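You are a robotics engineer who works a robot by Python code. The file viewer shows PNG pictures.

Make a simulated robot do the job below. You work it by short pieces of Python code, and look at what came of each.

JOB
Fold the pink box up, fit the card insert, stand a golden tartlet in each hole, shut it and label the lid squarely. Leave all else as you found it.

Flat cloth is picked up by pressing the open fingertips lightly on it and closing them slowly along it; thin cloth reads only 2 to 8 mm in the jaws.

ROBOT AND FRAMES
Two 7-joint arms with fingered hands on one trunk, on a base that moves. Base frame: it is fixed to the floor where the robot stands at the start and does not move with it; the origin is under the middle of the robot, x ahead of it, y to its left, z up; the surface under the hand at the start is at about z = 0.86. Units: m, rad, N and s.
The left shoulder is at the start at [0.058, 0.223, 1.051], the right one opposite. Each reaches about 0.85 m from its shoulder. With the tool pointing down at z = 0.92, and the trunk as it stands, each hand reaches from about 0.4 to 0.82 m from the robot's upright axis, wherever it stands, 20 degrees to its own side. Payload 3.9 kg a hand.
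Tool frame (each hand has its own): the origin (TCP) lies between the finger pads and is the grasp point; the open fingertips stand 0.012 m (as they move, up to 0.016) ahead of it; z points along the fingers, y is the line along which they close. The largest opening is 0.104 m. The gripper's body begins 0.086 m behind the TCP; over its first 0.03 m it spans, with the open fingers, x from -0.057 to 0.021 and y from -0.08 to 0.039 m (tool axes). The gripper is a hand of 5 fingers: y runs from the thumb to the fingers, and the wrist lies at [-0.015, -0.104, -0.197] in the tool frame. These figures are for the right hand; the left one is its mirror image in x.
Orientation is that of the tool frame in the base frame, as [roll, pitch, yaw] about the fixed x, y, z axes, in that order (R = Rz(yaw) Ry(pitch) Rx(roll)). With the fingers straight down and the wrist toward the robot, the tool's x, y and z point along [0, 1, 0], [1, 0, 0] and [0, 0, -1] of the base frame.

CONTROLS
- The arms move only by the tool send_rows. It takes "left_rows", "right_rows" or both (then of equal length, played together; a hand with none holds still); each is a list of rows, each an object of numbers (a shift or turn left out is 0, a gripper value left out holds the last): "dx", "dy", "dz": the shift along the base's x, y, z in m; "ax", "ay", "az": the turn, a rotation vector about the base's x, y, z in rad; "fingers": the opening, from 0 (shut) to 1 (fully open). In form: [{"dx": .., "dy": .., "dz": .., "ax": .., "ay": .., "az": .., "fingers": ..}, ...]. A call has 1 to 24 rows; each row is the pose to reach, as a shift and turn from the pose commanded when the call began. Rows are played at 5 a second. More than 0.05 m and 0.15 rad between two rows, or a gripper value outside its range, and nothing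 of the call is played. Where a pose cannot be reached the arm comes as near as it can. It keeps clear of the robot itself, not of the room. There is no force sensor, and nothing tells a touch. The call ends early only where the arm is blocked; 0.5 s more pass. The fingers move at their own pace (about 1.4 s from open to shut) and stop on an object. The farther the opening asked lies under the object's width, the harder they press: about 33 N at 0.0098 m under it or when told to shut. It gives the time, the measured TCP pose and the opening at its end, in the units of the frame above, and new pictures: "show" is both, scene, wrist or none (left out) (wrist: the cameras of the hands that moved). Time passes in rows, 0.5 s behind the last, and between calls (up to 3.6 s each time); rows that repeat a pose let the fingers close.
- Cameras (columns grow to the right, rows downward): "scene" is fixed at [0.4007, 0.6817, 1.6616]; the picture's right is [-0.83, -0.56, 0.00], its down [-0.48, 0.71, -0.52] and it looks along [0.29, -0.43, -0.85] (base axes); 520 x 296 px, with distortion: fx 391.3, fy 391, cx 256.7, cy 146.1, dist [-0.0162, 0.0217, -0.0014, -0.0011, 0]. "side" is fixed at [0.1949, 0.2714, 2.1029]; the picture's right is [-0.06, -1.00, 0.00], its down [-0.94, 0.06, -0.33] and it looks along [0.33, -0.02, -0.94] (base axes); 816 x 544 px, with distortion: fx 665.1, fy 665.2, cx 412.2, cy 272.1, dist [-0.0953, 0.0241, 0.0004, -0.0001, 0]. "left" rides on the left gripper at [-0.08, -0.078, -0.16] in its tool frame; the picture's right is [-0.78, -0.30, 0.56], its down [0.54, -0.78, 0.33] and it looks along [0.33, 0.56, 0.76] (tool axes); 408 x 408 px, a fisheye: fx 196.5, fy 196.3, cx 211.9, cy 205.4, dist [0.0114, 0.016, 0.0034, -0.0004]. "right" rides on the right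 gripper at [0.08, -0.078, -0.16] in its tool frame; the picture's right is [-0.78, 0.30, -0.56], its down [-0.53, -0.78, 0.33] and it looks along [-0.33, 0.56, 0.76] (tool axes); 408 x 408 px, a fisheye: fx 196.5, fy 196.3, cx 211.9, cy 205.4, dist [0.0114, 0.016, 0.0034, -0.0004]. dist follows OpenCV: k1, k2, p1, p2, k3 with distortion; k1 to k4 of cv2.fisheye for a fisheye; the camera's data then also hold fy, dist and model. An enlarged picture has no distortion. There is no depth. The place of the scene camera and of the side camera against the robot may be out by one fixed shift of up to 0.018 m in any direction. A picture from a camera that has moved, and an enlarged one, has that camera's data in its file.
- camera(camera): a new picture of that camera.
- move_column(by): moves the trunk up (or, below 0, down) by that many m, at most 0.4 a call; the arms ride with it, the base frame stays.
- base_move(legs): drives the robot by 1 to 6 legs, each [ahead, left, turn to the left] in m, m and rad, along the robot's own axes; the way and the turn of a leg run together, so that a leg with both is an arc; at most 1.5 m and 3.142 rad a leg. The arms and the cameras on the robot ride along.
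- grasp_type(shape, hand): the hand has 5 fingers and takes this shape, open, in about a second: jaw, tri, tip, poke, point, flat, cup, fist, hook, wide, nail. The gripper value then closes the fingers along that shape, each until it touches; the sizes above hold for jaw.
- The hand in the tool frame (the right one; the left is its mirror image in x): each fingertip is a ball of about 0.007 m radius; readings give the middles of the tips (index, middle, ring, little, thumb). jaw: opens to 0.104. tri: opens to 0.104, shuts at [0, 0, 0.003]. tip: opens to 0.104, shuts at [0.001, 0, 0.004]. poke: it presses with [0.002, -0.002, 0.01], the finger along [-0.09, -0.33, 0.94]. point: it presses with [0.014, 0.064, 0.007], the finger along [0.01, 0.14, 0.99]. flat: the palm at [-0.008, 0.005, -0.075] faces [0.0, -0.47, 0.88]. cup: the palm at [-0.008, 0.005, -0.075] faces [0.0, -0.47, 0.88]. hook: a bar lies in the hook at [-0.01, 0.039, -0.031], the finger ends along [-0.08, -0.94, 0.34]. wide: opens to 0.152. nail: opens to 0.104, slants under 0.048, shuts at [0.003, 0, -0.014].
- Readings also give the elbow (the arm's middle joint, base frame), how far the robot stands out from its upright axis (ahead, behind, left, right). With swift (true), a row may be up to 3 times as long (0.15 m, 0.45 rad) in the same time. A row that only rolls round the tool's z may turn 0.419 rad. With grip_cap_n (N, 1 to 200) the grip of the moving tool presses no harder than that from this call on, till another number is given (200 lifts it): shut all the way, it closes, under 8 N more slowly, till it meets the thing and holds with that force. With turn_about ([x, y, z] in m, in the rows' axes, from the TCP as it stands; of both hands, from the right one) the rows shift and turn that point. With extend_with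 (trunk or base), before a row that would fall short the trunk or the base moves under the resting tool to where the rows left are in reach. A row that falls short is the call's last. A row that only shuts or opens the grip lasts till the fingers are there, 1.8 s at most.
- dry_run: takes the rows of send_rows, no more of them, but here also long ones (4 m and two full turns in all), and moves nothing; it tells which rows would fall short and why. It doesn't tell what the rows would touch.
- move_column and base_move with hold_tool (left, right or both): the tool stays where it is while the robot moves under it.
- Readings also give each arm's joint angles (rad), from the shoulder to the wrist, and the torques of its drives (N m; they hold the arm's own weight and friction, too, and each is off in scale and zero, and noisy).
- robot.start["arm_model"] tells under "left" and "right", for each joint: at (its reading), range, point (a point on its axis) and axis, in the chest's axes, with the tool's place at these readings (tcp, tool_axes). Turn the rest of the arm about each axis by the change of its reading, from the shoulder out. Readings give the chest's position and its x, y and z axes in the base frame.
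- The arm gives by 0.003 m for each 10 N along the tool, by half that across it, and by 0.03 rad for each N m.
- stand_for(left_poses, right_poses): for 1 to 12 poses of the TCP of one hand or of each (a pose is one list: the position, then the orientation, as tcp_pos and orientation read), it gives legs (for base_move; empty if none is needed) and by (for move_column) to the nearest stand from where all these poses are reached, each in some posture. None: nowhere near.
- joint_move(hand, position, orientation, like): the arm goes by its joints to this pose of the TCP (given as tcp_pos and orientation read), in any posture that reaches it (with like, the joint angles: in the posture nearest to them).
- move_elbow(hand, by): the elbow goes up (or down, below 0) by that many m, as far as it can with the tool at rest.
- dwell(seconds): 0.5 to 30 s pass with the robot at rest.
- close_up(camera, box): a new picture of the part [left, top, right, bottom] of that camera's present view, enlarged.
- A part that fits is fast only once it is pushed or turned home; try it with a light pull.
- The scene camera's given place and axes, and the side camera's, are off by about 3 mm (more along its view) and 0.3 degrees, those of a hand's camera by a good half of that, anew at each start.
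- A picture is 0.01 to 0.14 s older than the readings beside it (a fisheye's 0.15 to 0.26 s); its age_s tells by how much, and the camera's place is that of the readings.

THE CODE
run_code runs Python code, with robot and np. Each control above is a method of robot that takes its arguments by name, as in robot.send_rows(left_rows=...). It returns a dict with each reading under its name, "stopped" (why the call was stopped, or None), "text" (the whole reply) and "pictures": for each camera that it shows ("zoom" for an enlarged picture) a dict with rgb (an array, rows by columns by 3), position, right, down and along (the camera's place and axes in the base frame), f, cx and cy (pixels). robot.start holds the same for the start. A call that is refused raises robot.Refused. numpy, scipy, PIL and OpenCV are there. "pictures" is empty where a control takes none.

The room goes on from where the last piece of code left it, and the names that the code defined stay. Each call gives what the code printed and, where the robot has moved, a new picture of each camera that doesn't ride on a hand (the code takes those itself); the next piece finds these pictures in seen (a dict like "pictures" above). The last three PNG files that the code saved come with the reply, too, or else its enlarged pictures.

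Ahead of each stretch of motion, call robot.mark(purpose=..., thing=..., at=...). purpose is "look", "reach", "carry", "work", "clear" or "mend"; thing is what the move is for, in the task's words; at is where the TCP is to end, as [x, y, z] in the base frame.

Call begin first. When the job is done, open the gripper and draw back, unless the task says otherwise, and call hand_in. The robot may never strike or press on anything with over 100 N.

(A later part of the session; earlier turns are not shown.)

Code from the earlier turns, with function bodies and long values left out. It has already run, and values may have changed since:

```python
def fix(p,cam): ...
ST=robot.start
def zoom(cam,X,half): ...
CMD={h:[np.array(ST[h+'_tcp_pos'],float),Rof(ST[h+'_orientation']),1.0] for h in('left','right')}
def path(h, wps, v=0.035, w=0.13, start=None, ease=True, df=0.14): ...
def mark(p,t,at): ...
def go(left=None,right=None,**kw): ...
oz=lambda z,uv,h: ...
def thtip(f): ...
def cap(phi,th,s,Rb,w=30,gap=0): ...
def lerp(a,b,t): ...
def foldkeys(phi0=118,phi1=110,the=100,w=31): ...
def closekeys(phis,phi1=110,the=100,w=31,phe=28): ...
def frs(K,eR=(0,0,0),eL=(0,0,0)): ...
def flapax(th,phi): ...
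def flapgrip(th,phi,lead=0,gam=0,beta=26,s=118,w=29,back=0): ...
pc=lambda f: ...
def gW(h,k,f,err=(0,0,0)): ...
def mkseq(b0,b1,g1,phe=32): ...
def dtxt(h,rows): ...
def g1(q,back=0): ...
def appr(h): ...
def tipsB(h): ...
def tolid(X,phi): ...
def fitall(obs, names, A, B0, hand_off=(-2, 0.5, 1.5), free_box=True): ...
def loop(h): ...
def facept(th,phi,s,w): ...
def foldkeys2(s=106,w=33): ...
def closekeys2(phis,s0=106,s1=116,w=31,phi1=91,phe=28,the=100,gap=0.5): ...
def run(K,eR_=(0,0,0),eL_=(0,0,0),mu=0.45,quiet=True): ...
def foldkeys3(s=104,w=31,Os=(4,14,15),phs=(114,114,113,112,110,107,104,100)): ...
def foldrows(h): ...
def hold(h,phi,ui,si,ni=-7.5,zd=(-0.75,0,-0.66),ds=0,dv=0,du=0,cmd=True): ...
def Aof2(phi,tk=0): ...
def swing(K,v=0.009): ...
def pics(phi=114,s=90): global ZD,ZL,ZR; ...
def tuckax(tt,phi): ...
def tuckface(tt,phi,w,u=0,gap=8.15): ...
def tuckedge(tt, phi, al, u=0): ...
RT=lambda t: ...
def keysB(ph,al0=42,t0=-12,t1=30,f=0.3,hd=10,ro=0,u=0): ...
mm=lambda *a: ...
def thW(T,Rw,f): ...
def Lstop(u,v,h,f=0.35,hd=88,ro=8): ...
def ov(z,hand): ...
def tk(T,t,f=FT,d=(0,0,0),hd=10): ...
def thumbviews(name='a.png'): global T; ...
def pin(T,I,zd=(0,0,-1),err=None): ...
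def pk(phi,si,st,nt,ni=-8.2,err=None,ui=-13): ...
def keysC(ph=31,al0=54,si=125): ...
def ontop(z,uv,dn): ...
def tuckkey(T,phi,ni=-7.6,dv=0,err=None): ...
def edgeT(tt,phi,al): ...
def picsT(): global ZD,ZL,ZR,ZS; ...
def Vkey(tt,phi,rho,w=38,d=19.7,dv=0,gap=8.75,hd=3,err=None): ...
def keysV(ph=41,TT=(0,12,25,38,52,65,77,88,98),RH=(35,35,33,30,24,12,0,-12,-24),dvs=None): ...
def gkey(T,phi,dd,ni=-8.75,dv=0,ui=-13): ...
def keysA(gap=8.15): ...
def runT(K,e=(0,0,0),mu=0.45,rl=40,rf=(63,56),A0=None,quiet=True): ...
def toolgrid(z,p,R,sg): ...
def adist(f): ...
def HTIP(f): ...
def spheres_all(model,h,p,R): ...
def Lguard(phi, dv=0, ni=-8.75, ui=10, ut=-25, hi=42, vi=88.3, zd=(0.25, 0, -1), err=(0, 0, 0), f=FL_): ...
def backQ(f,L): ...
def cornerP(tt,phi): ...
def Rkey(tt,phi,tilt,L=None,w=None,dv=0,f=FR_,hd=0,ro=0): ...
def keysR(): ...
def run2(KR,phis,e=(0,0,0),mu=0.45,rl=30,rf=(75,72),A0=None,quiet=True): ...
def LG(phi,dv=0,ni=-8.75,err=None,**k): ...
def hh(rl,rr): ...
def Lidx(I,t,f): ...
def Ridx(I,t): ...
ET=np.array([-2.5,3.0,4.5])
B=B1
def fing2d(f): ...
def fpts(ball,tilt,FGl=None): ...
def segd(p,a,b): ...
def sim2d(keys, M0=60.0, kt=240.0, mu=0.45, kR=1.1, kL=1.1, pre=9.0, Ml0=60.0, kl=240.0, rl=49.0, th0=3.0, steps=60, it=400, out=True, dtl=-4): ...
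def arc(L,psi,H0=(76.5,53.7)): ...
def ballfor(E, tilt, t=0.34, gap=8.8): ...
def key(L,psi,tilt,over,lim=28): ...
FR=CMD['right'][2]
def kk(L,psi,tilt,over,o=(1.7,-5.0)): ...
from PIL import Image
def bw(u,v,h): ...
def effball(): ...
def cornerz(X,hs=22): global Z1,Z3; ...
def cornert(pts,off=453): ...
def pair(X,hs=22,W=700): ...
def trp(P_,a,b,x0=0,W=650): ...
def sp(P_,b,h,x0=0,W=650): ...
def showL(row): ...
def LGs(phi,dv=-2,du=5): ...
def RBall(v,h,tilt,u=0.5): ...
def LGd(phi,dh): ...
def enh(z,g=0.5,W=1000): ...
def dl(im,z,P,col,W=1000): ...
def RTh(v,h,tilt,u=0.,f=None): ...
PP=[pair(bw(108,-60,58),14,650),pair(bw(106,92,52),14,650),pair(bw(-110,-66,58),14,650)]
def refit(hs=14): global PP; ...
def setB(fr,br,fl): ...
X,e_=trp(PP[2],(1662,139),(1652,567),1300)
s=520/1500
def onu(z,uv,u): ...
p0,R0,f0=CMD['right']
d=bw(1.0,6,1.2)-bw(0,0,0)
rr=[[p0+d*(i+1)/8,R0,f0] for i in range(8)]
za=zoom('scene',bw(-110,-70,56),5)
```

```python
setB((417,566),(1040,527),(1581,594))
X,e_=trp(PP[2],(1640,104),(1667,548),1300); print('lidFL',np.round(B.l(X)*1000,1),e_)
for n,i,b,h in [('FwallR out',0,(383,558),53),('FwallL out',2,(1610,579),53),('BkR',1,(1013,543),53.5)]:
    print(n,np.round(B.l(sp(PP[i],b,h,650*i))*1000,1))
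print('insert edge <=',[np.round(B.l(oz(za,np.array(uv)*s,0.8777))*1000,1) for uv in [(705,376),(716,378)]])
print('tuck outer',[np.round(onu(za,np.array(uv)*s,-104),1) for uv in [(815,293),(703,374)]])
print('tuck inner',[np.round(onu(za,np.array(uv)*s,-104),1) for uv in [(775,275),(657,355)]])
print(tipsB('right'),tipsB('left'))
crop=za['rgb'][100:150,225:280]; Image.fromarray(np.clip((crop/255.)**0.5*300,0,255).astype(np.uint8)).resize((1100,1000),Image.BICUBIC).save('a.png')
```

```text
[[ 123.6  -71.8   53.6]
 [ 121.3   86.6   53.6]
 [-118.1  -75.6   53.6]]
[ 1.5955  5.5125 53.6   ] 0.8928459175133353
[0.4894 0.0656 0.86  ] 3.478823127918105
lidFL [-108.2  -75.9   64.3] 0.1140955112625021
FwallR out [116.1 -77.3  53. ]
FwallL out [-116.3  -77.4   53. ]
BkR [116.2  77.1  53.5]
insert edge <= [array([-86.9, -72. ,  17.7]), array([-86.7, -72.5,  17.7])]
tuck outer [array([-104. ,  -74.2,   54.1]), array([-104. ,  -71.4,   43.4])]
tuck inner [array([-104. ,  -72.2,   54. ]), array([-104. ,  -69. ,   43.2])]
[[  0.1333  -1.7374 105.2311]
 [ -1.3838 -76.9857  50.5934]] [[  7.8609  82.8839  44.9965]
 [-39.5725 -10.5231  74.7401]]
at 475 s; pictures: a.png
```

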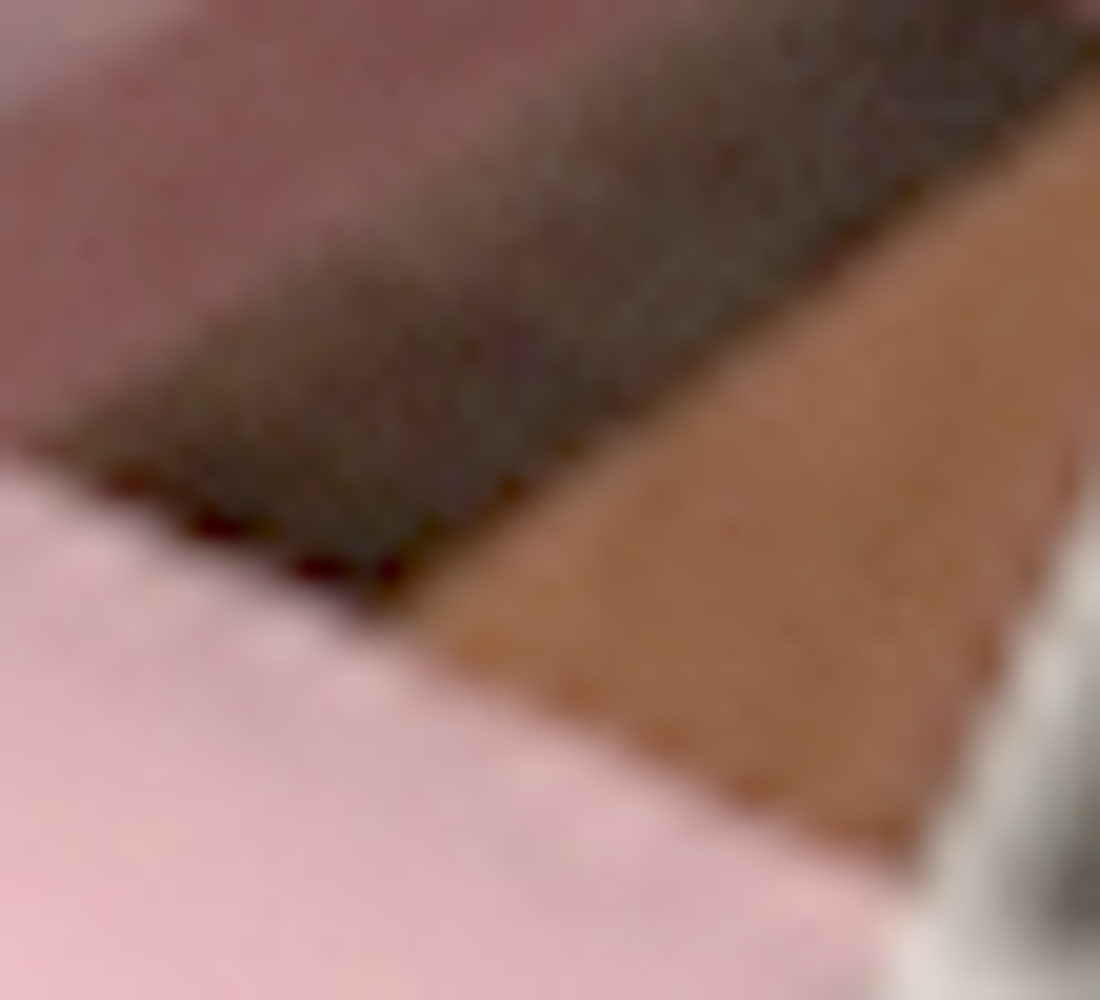

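```python
p0,R0,f0=CMD['right']; pL,RL,fL=CMD['left']
tb=B.l(p0+R0@thtip(FR)/1000)*1000-ET; print(tb,showL(CMD['left']))
ev=bw(0,1,0)-bw(0,0,0); eu=bw(1,0,0)-bw(0,0,0); ez=np.array([0,0,0.001])
fr_=[0.08,0.18,0.3,0.43,0.56,0.69,0.82,0.92,1.0]
dR=ev*(-97-tb[1])+eu*(0-tb[0])+ez*(53-tb[2])
rr=[[p0+dR*a,R0,f0] for a in fr_]
dL=ev*30+ez*8
rl=[[pL+dL*a,RL,fL] for a in fr_]
rr=rr+path('right',[RTh(-96,66,30),RTh(-84,79,22),RTh(-69,78,15),RTh(-66,72,14)],v=0.013,w=0.1,start=rr[-1],ease=False); n1=len(rr)
rr=rr+[RTh(-66,h_,14) for h_ in (67,62,57,53)]
rl=rl+[rl[-1]]*(len(rr)-len(rl))
t1,t2=dtxt('left',rl),dtxt('right',rr); print(len(rr),n1,t1,t2,min(hh(a,b)[0] for a,b in zip(rl,rr)))
if 'every' in t1 and 'every' in t2 and len(rr)<=24:
    mark('work','lid of the pink box',rr[-1][0])
    go(rl,rr)
    print(tipsB('right'),tipsB('left'))
    print(ST['right_fingertips'][4],ST['left_fingertips'][0],ST['right_joint torques'],ST['left_joint torques'])
    picsT()
```

```text
[  1.928  -65.4461  49.2   ] (array([10.7, 61.8, 43.6]), array([-36.4, -22.9,  72.5]), 0.84)
18 14 every row is in reach every row is in reach 21
left tcp [0.5424 0.0855 0.9298] err mm [0.2 1.6 0. ] rot [ 0.3 -0.   0.2] w 0.0885 elbow [0.3403, 0.4312, 1.0861] q [1.871, 0.367, -1.548, 1.274, 1.852, -1.131, 0.674]
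right tcp [0.466  0.0664 0.9295] err mm [-2.3 -0.4 -1.1] rot [-0.   0.3 -0.1] w 0.0744 elbow [0.2949, -0.249, 1.1752] q [2.204, 0.487, -1.873, 2.166, 0.962, -1.354, 1.758]
t 479.2 chest [-0.0086, 0.1099, 1.0541]
[[ -2.5791  20.7027  77.0487]
 [ -2.8137 -68.2567  55.2143]] [[  8.674   96.2143  51.2743]
 [-39.9179   9.2331  82.169 ]]
[0.0005, -0.0471, 0.0032] [0.0001, 0.0523, 0.0044] [13.08, 0.29, 5.91, -2.08, -1.69, -0.17, 0.23] [16.79, 0.81, 6.21, -0.42, 0.65, 0.07, -0.16]
at 479 s; pictures: scene, side, a.png, b.png, c.png
```

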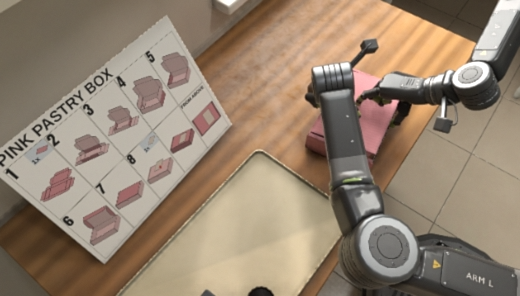

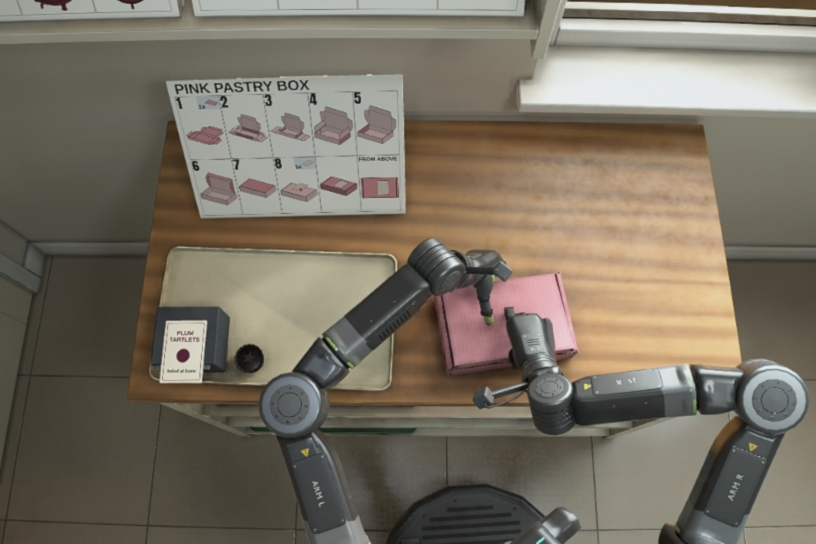

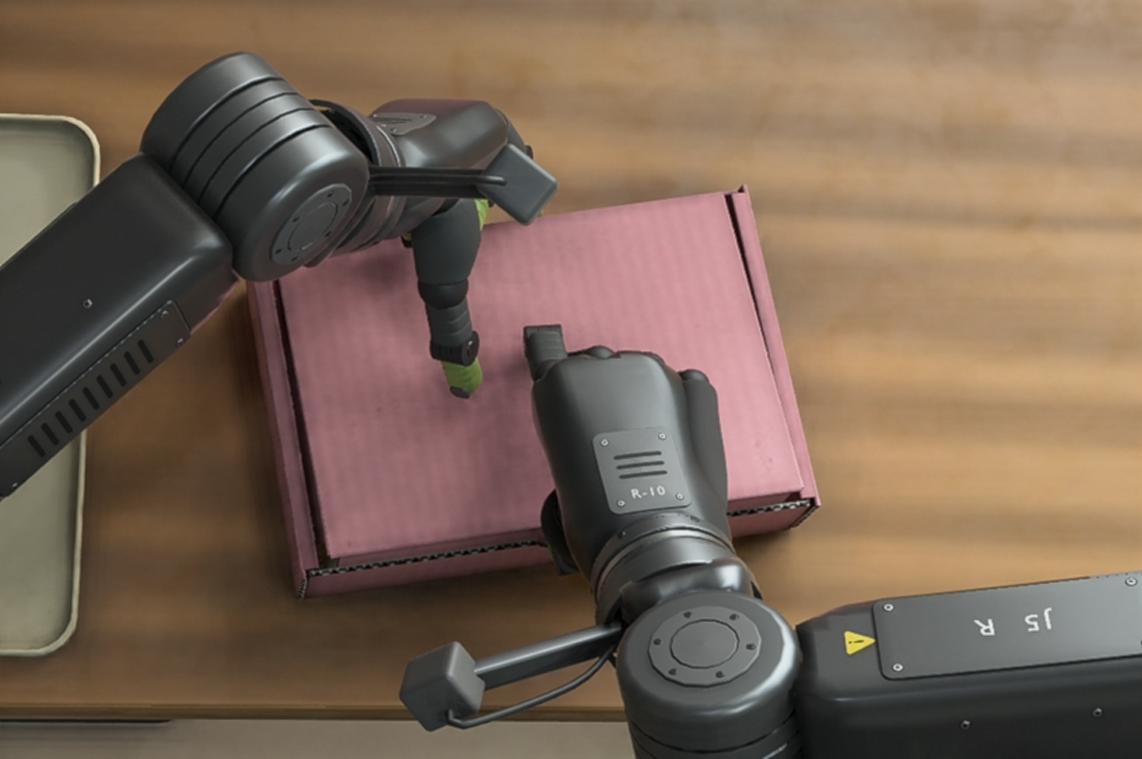

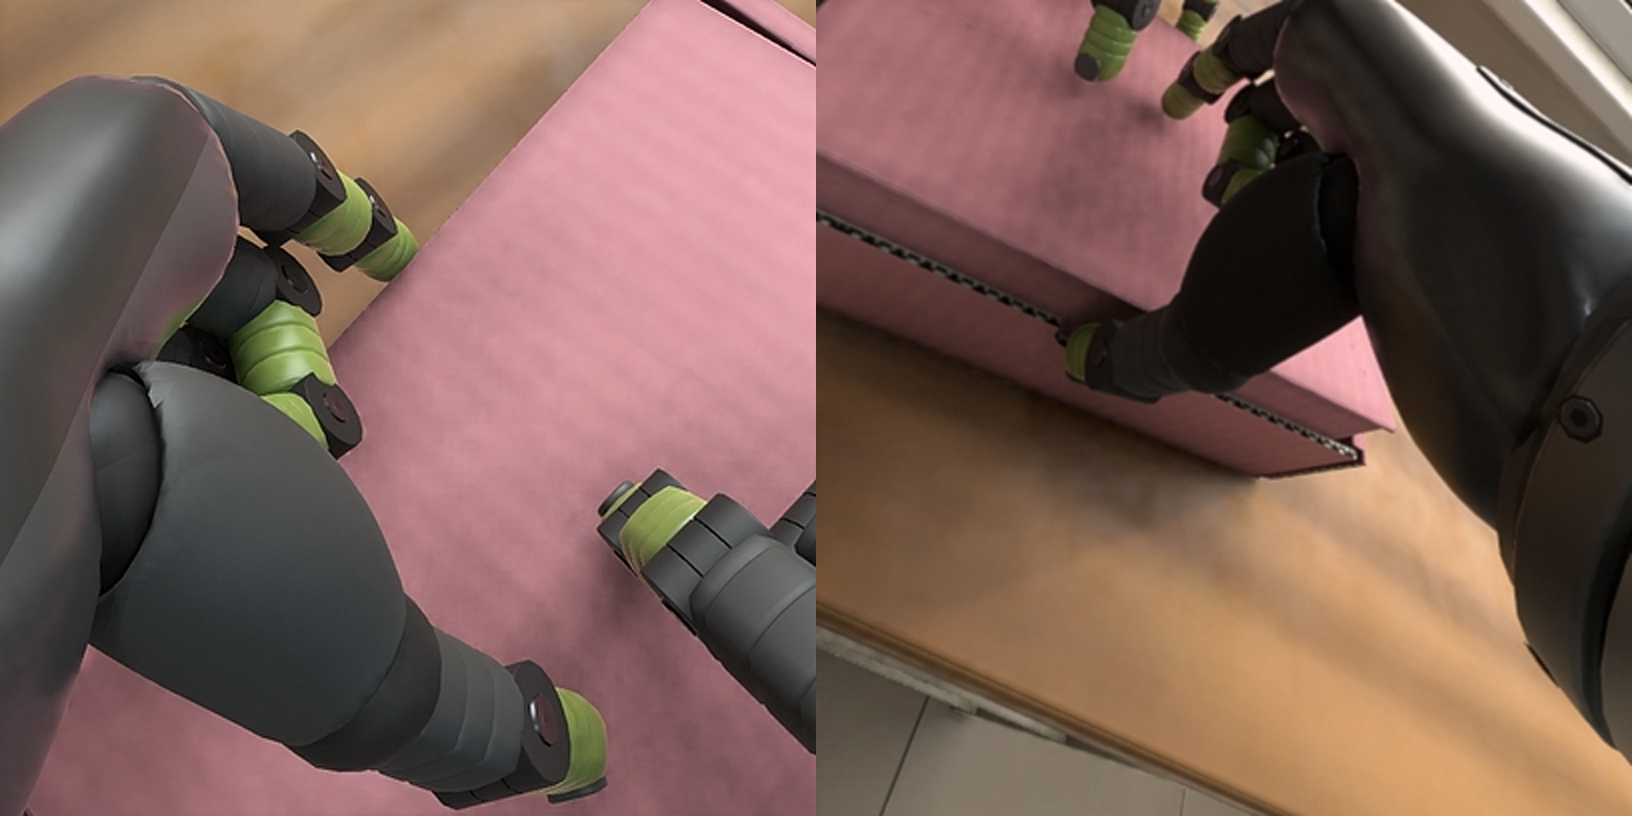

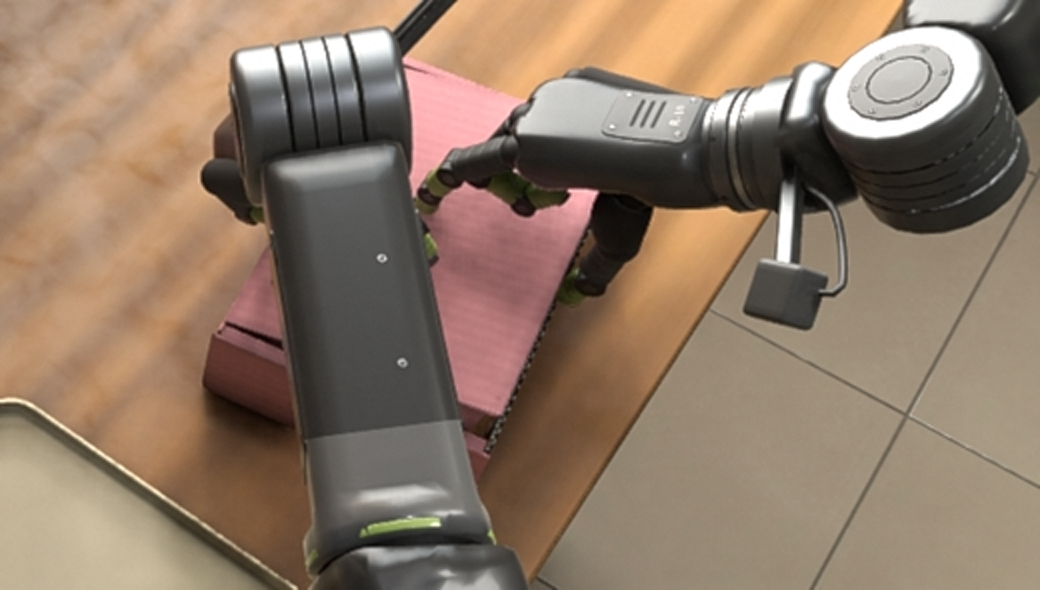

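```python
cw=bw(-1,14,0); B.set(cw[:2],B.th+np.radians(1.5))
refit(17)
za=zoom('scene',bw(-110,-72,60),8); Image.fromarray(enh(za,0.45,1500)).save('b.png')
```

```text
at 479 s; pictures: a.png, b.png
```

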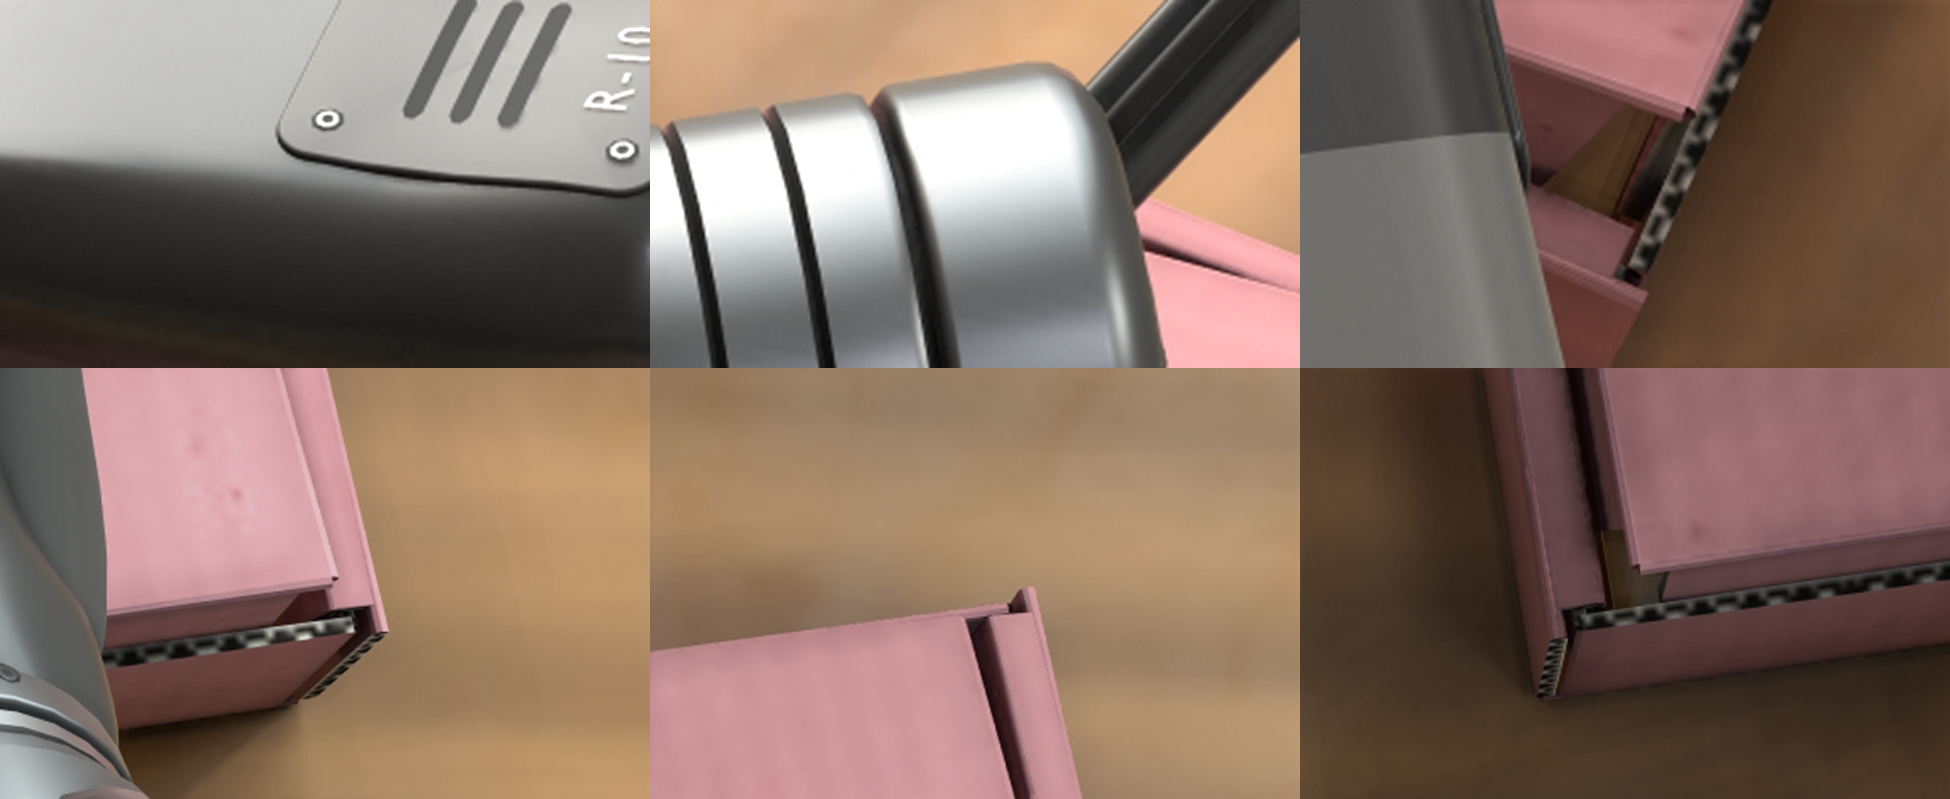

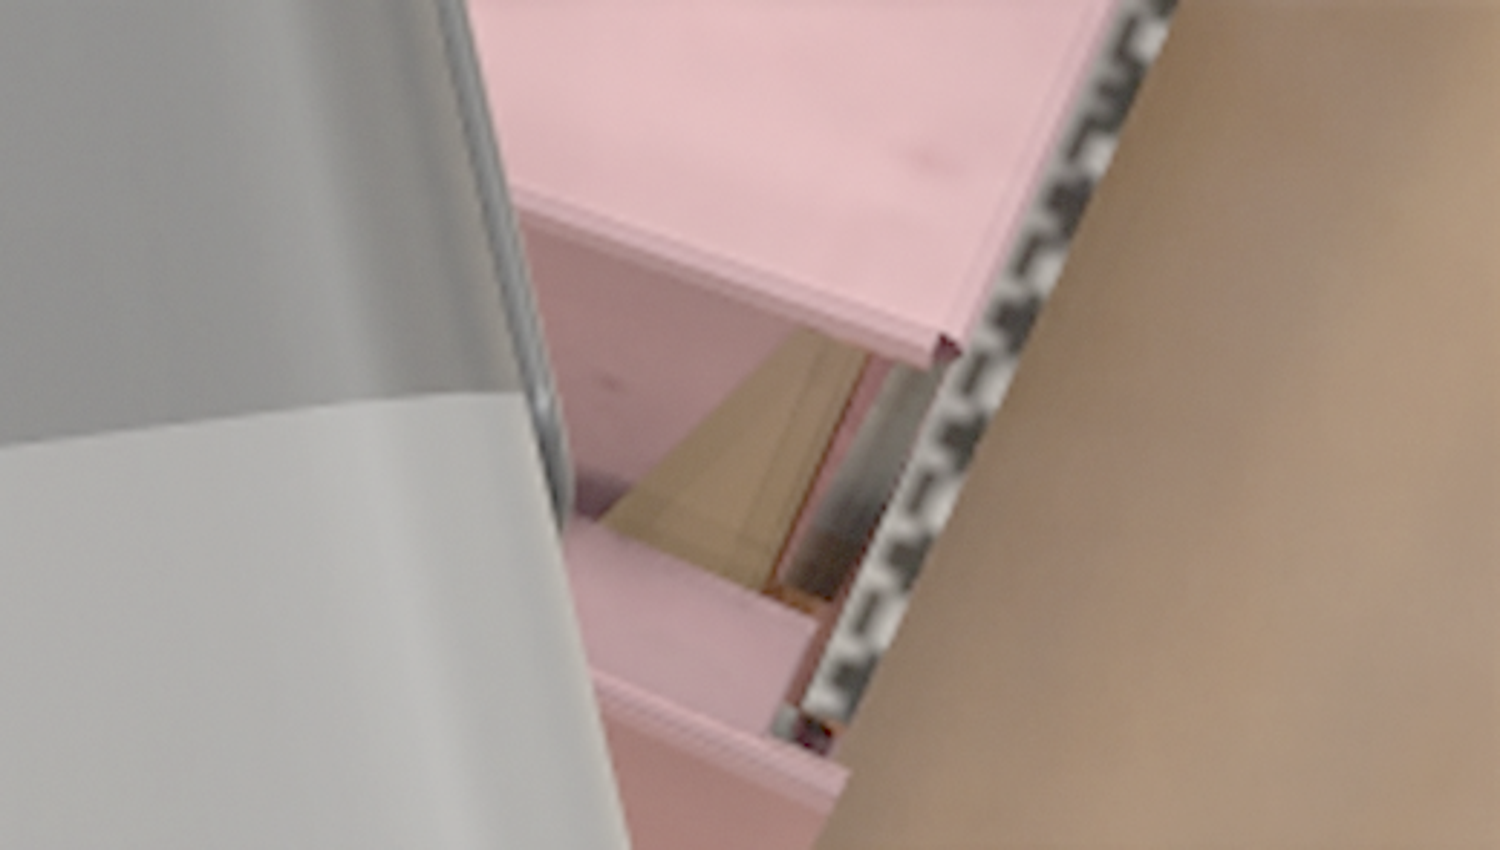

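```python
setB((388,632),(1031,587),(1552,640))
X,e_=trp(PP[2],(1689,107),(1640,567),1300); print('lidFL',np.round(B.l(X)*1000,1),e_)
for n,i,b,h in [('FwallR out',0,(353,631),53),('FwallL out',2,(1577,629),53),('BkR',1,(1007,603),53.5)]:
    print(n,np.round(B.l(sp(PP[i],b,h,650*i))*1000,1))
print('insert edge',[np.round(B.l(oz(za,np.array(uv)*s,0.8777))*1000,1) for uv in [(866,355),(762,590),(825,340),(735,560)]])
print('tuck inner bottom',[np.round(B.l(oz(za,np.array(uv)*s,0.89))*1000,1) for uv in [(874,356),(779,578)]])
print('tuck outer bottom',[np.round(B.l(oz(za,np.array(uv)*s,0.89))*1000,1) for uv in [(830,598)]])
print(tipsB('right'),tipsB('left'),showL(CMD['left']),B.l(CMD['right'][0]+CMD['right'][1]@thtip(FR)/1000)*1000-ET)
print(B.l(np.array(za['position']))*1000)
```

```text
[[ 118.2  -81.2   53.6]
 [ 117.7   77.1   53.6]
 [-123.5  -81.3   53.6]]
[-2.9083 -2.0594 53.6   ] 0.020249399025242587
[0.501  0.0701 0.86  ] 4.999072526943348
lidFL [-107.8  -74.4   76.2] 0.027785566614513712
FwallR out [116.  -78.1  53. ]
FwallL out [-116.6  -77.9   53. ]
BkR [116.3  77.1  53.5]
insert edge [array([-70.8, -73. ,  17.7]), array([-86.7, -73.2,  17.7]), array([-71. , -70.9,  17.7]), array([-85.7, -71.3,  17.7])]
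tuck inner bottom [array([-79.1, -73.1,  30. ]), array([-93.8, -73.3,  30. ])]
tuck outer bottom [array([-93.7, -76. ,  30. ])]
[[  1.5083   8.8006  77.0487]
 [ -1.0863 -80.1213  55.2143]] [[ 14.7608  83.9871  51.2743]
 [-36.1217  -1.6743  82.169 ]] (array([16.8, 79.6, 51.6]), array([-32.6,  -3.9,  80.5]), 0.84) [  1.8667 -77.8748  53.    ]
[-604.8315  -52.0548  798.1678]
at 479 s; pictures: none, as the robot has not moved
```

```python
def LGd(phi,dh,dv=-0.5,du=9):
    p,R,f=LGs(phi,dv,du); return [p+np.array([0,0,dh/1000]),R,f]
rl=[LGd(7,6,-6,13),LGd(6,3,-3,11),LGd(5,0),LGd(4,-3),LGd(3,-6),LGd(2,-9),LGd(1,-12),LGd(0,-14)]
rr=[RTh(-81,53.5,15,1.5),RTh(-85,54,17,1.5),RTh(-89,54,19,1.5),RTh(-92,54,21,1.5),RTh(-94,54,23,1.5)]; rr=rr+[rr[-1]]*3
t1,t2=dtxt('left',rl),dtxt('right',rr); print(t1,t2,min(hh(a,b)[0] for a,b in zip(rl,rr)))
if 'every' in t1 and 'every' in t2:
    mark('work','lid of the pink box',rl[-1][0])
    go(rl,rr)
    print(tipsB('right'),tipsB('left'))
    print(ST['left_joint torques'])
    picsT()
```

```text
every row is in reach every row is in reach 16
left tcp [0.5473 0.0863 0.9119] err mm [ 0.4 -1.2  8.9] rot [-0.1  1.1  0.2] w 0.0868 elbow [0.3292, 0.4511, 1.0847] q [1.864, 0.422, -1.613, 1.389, 1.752, -0.979, 0.785]
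right tcp [0.4483 0.0672 0.9371] err mm [-1.3  0.6 -0.9] rot [-0.1  0.2 -0.1] w 0.0742 elbow [0.2949, -0.249, 1.1752] q [2.201, 0.485, -1.904, 2.314, 0.756, -1.452, 1.899]
t 482.1 chest [-0.0107, 0.1085, 1.055]
[[ -2.0343 -10.4912  91.4718]
 [ -1.4849 -91.8801  56.9673]] [[ 10.7979  90.5595  37.8609]
 [-32.8878  -0.3984  60.5352]]
[11.26, 0.62, 1.15, -0.87, -1.12, -0.64, -0.76]
at 482 s; pictures: scene, side, a.png, b.png, c.png
```

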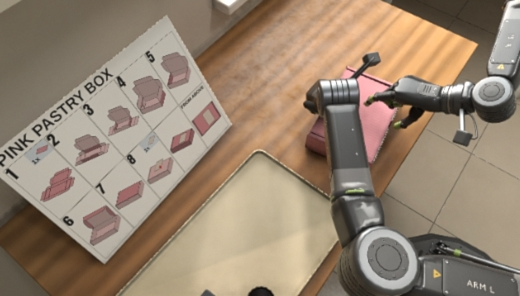

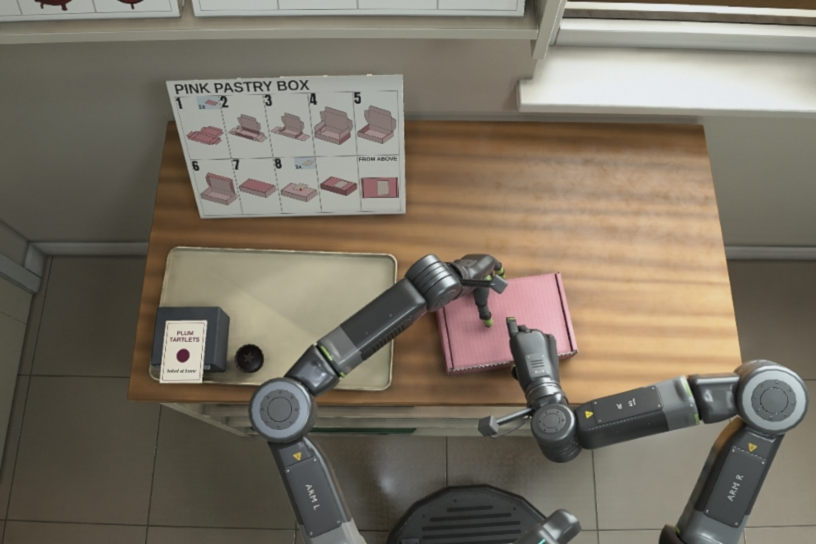

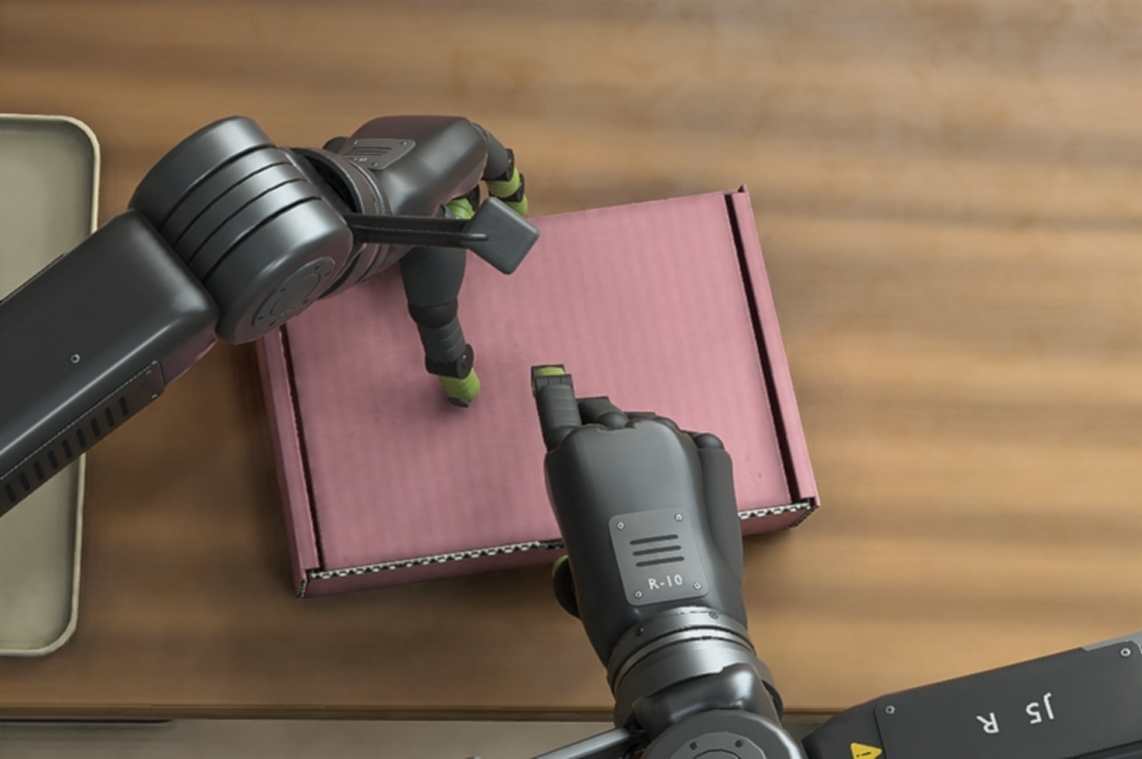

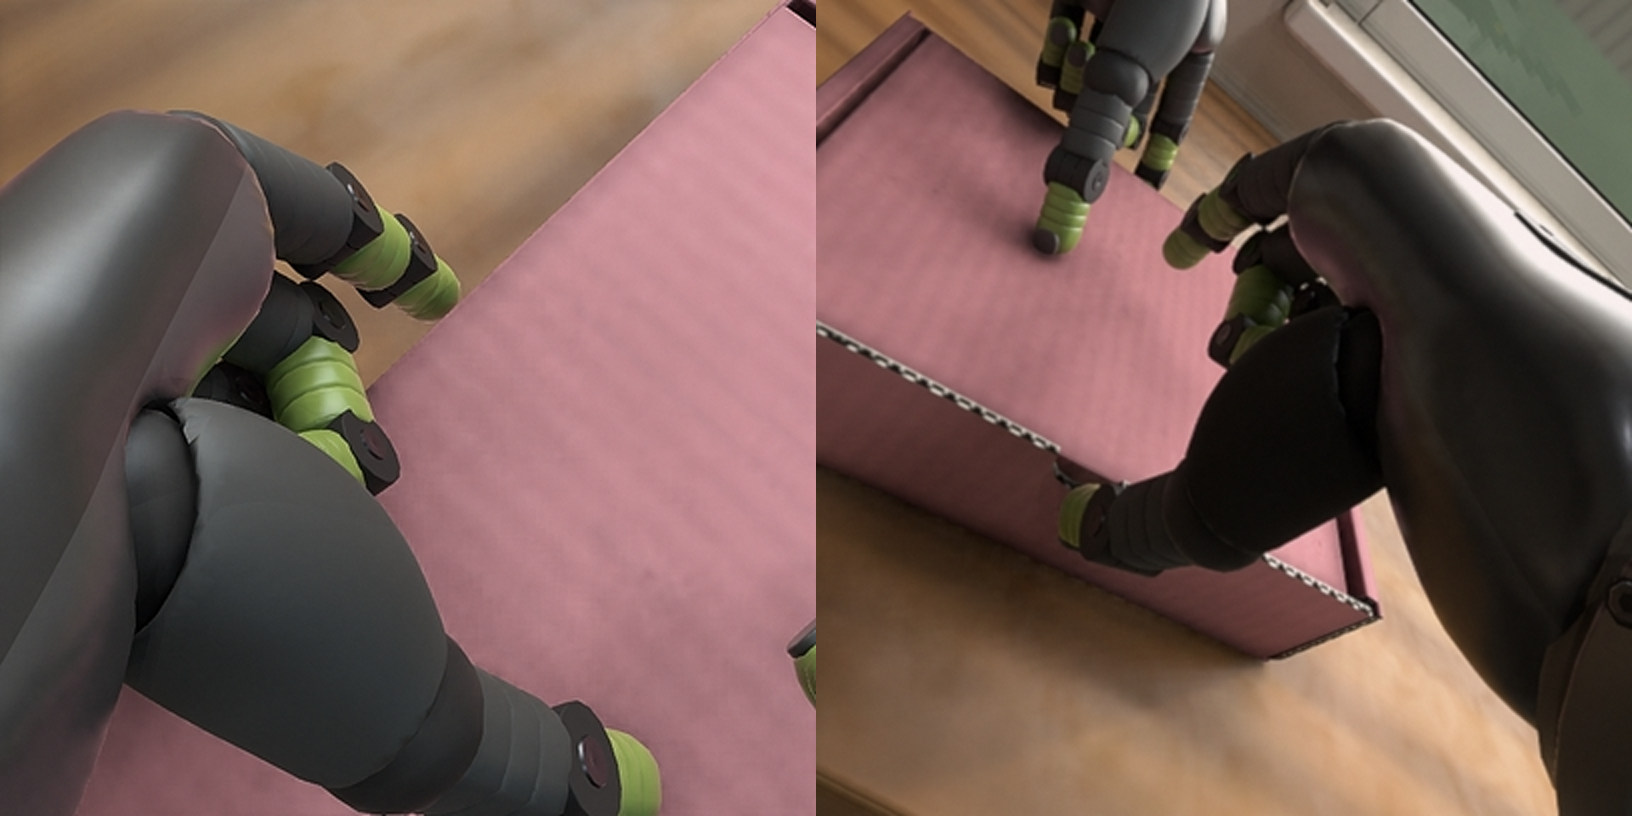

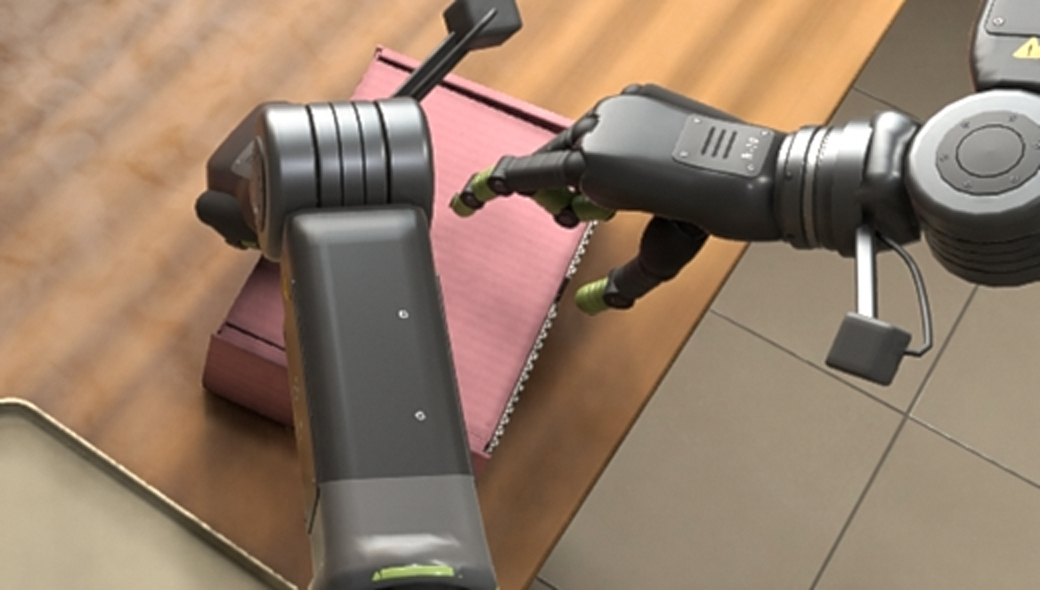

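```python
r=robot.close_up(camera='side',box=[135,295,255,395]); ZLab=fix(r['pictures']['zoom']) if False else None
ZLab=zoom('side',np.array([0.47,0.655,0.93]),62)
Image.fromarray(ZLab['rgb']).resize((1632,int(1632*ZLab['rgb'].shape[0]/ZLab['rgb'].shape[1])),Image.BICUBIC).save('a.png')
r=robot.close_up(camera='side',box=[275,150,410,215]); im=r['pictures']['zoom']['rgb']
Image.fromarray(im).resize((1800,int(1800*im.shape[0]/im.shape[1])),Image.BICUBIC).save('b.png')
r=robot.close_up(camera='scene',box=[130,80,235,200]); im=r['pictures']['zoom']['rgb']
Image.fromarray(im).resize((1400,int(1400*im.shape[0]/im.shape[1])),Image.BICUBIC).save('c.png')
```

```text
at 482 s; pictures: a.png, b.png, c.png
```

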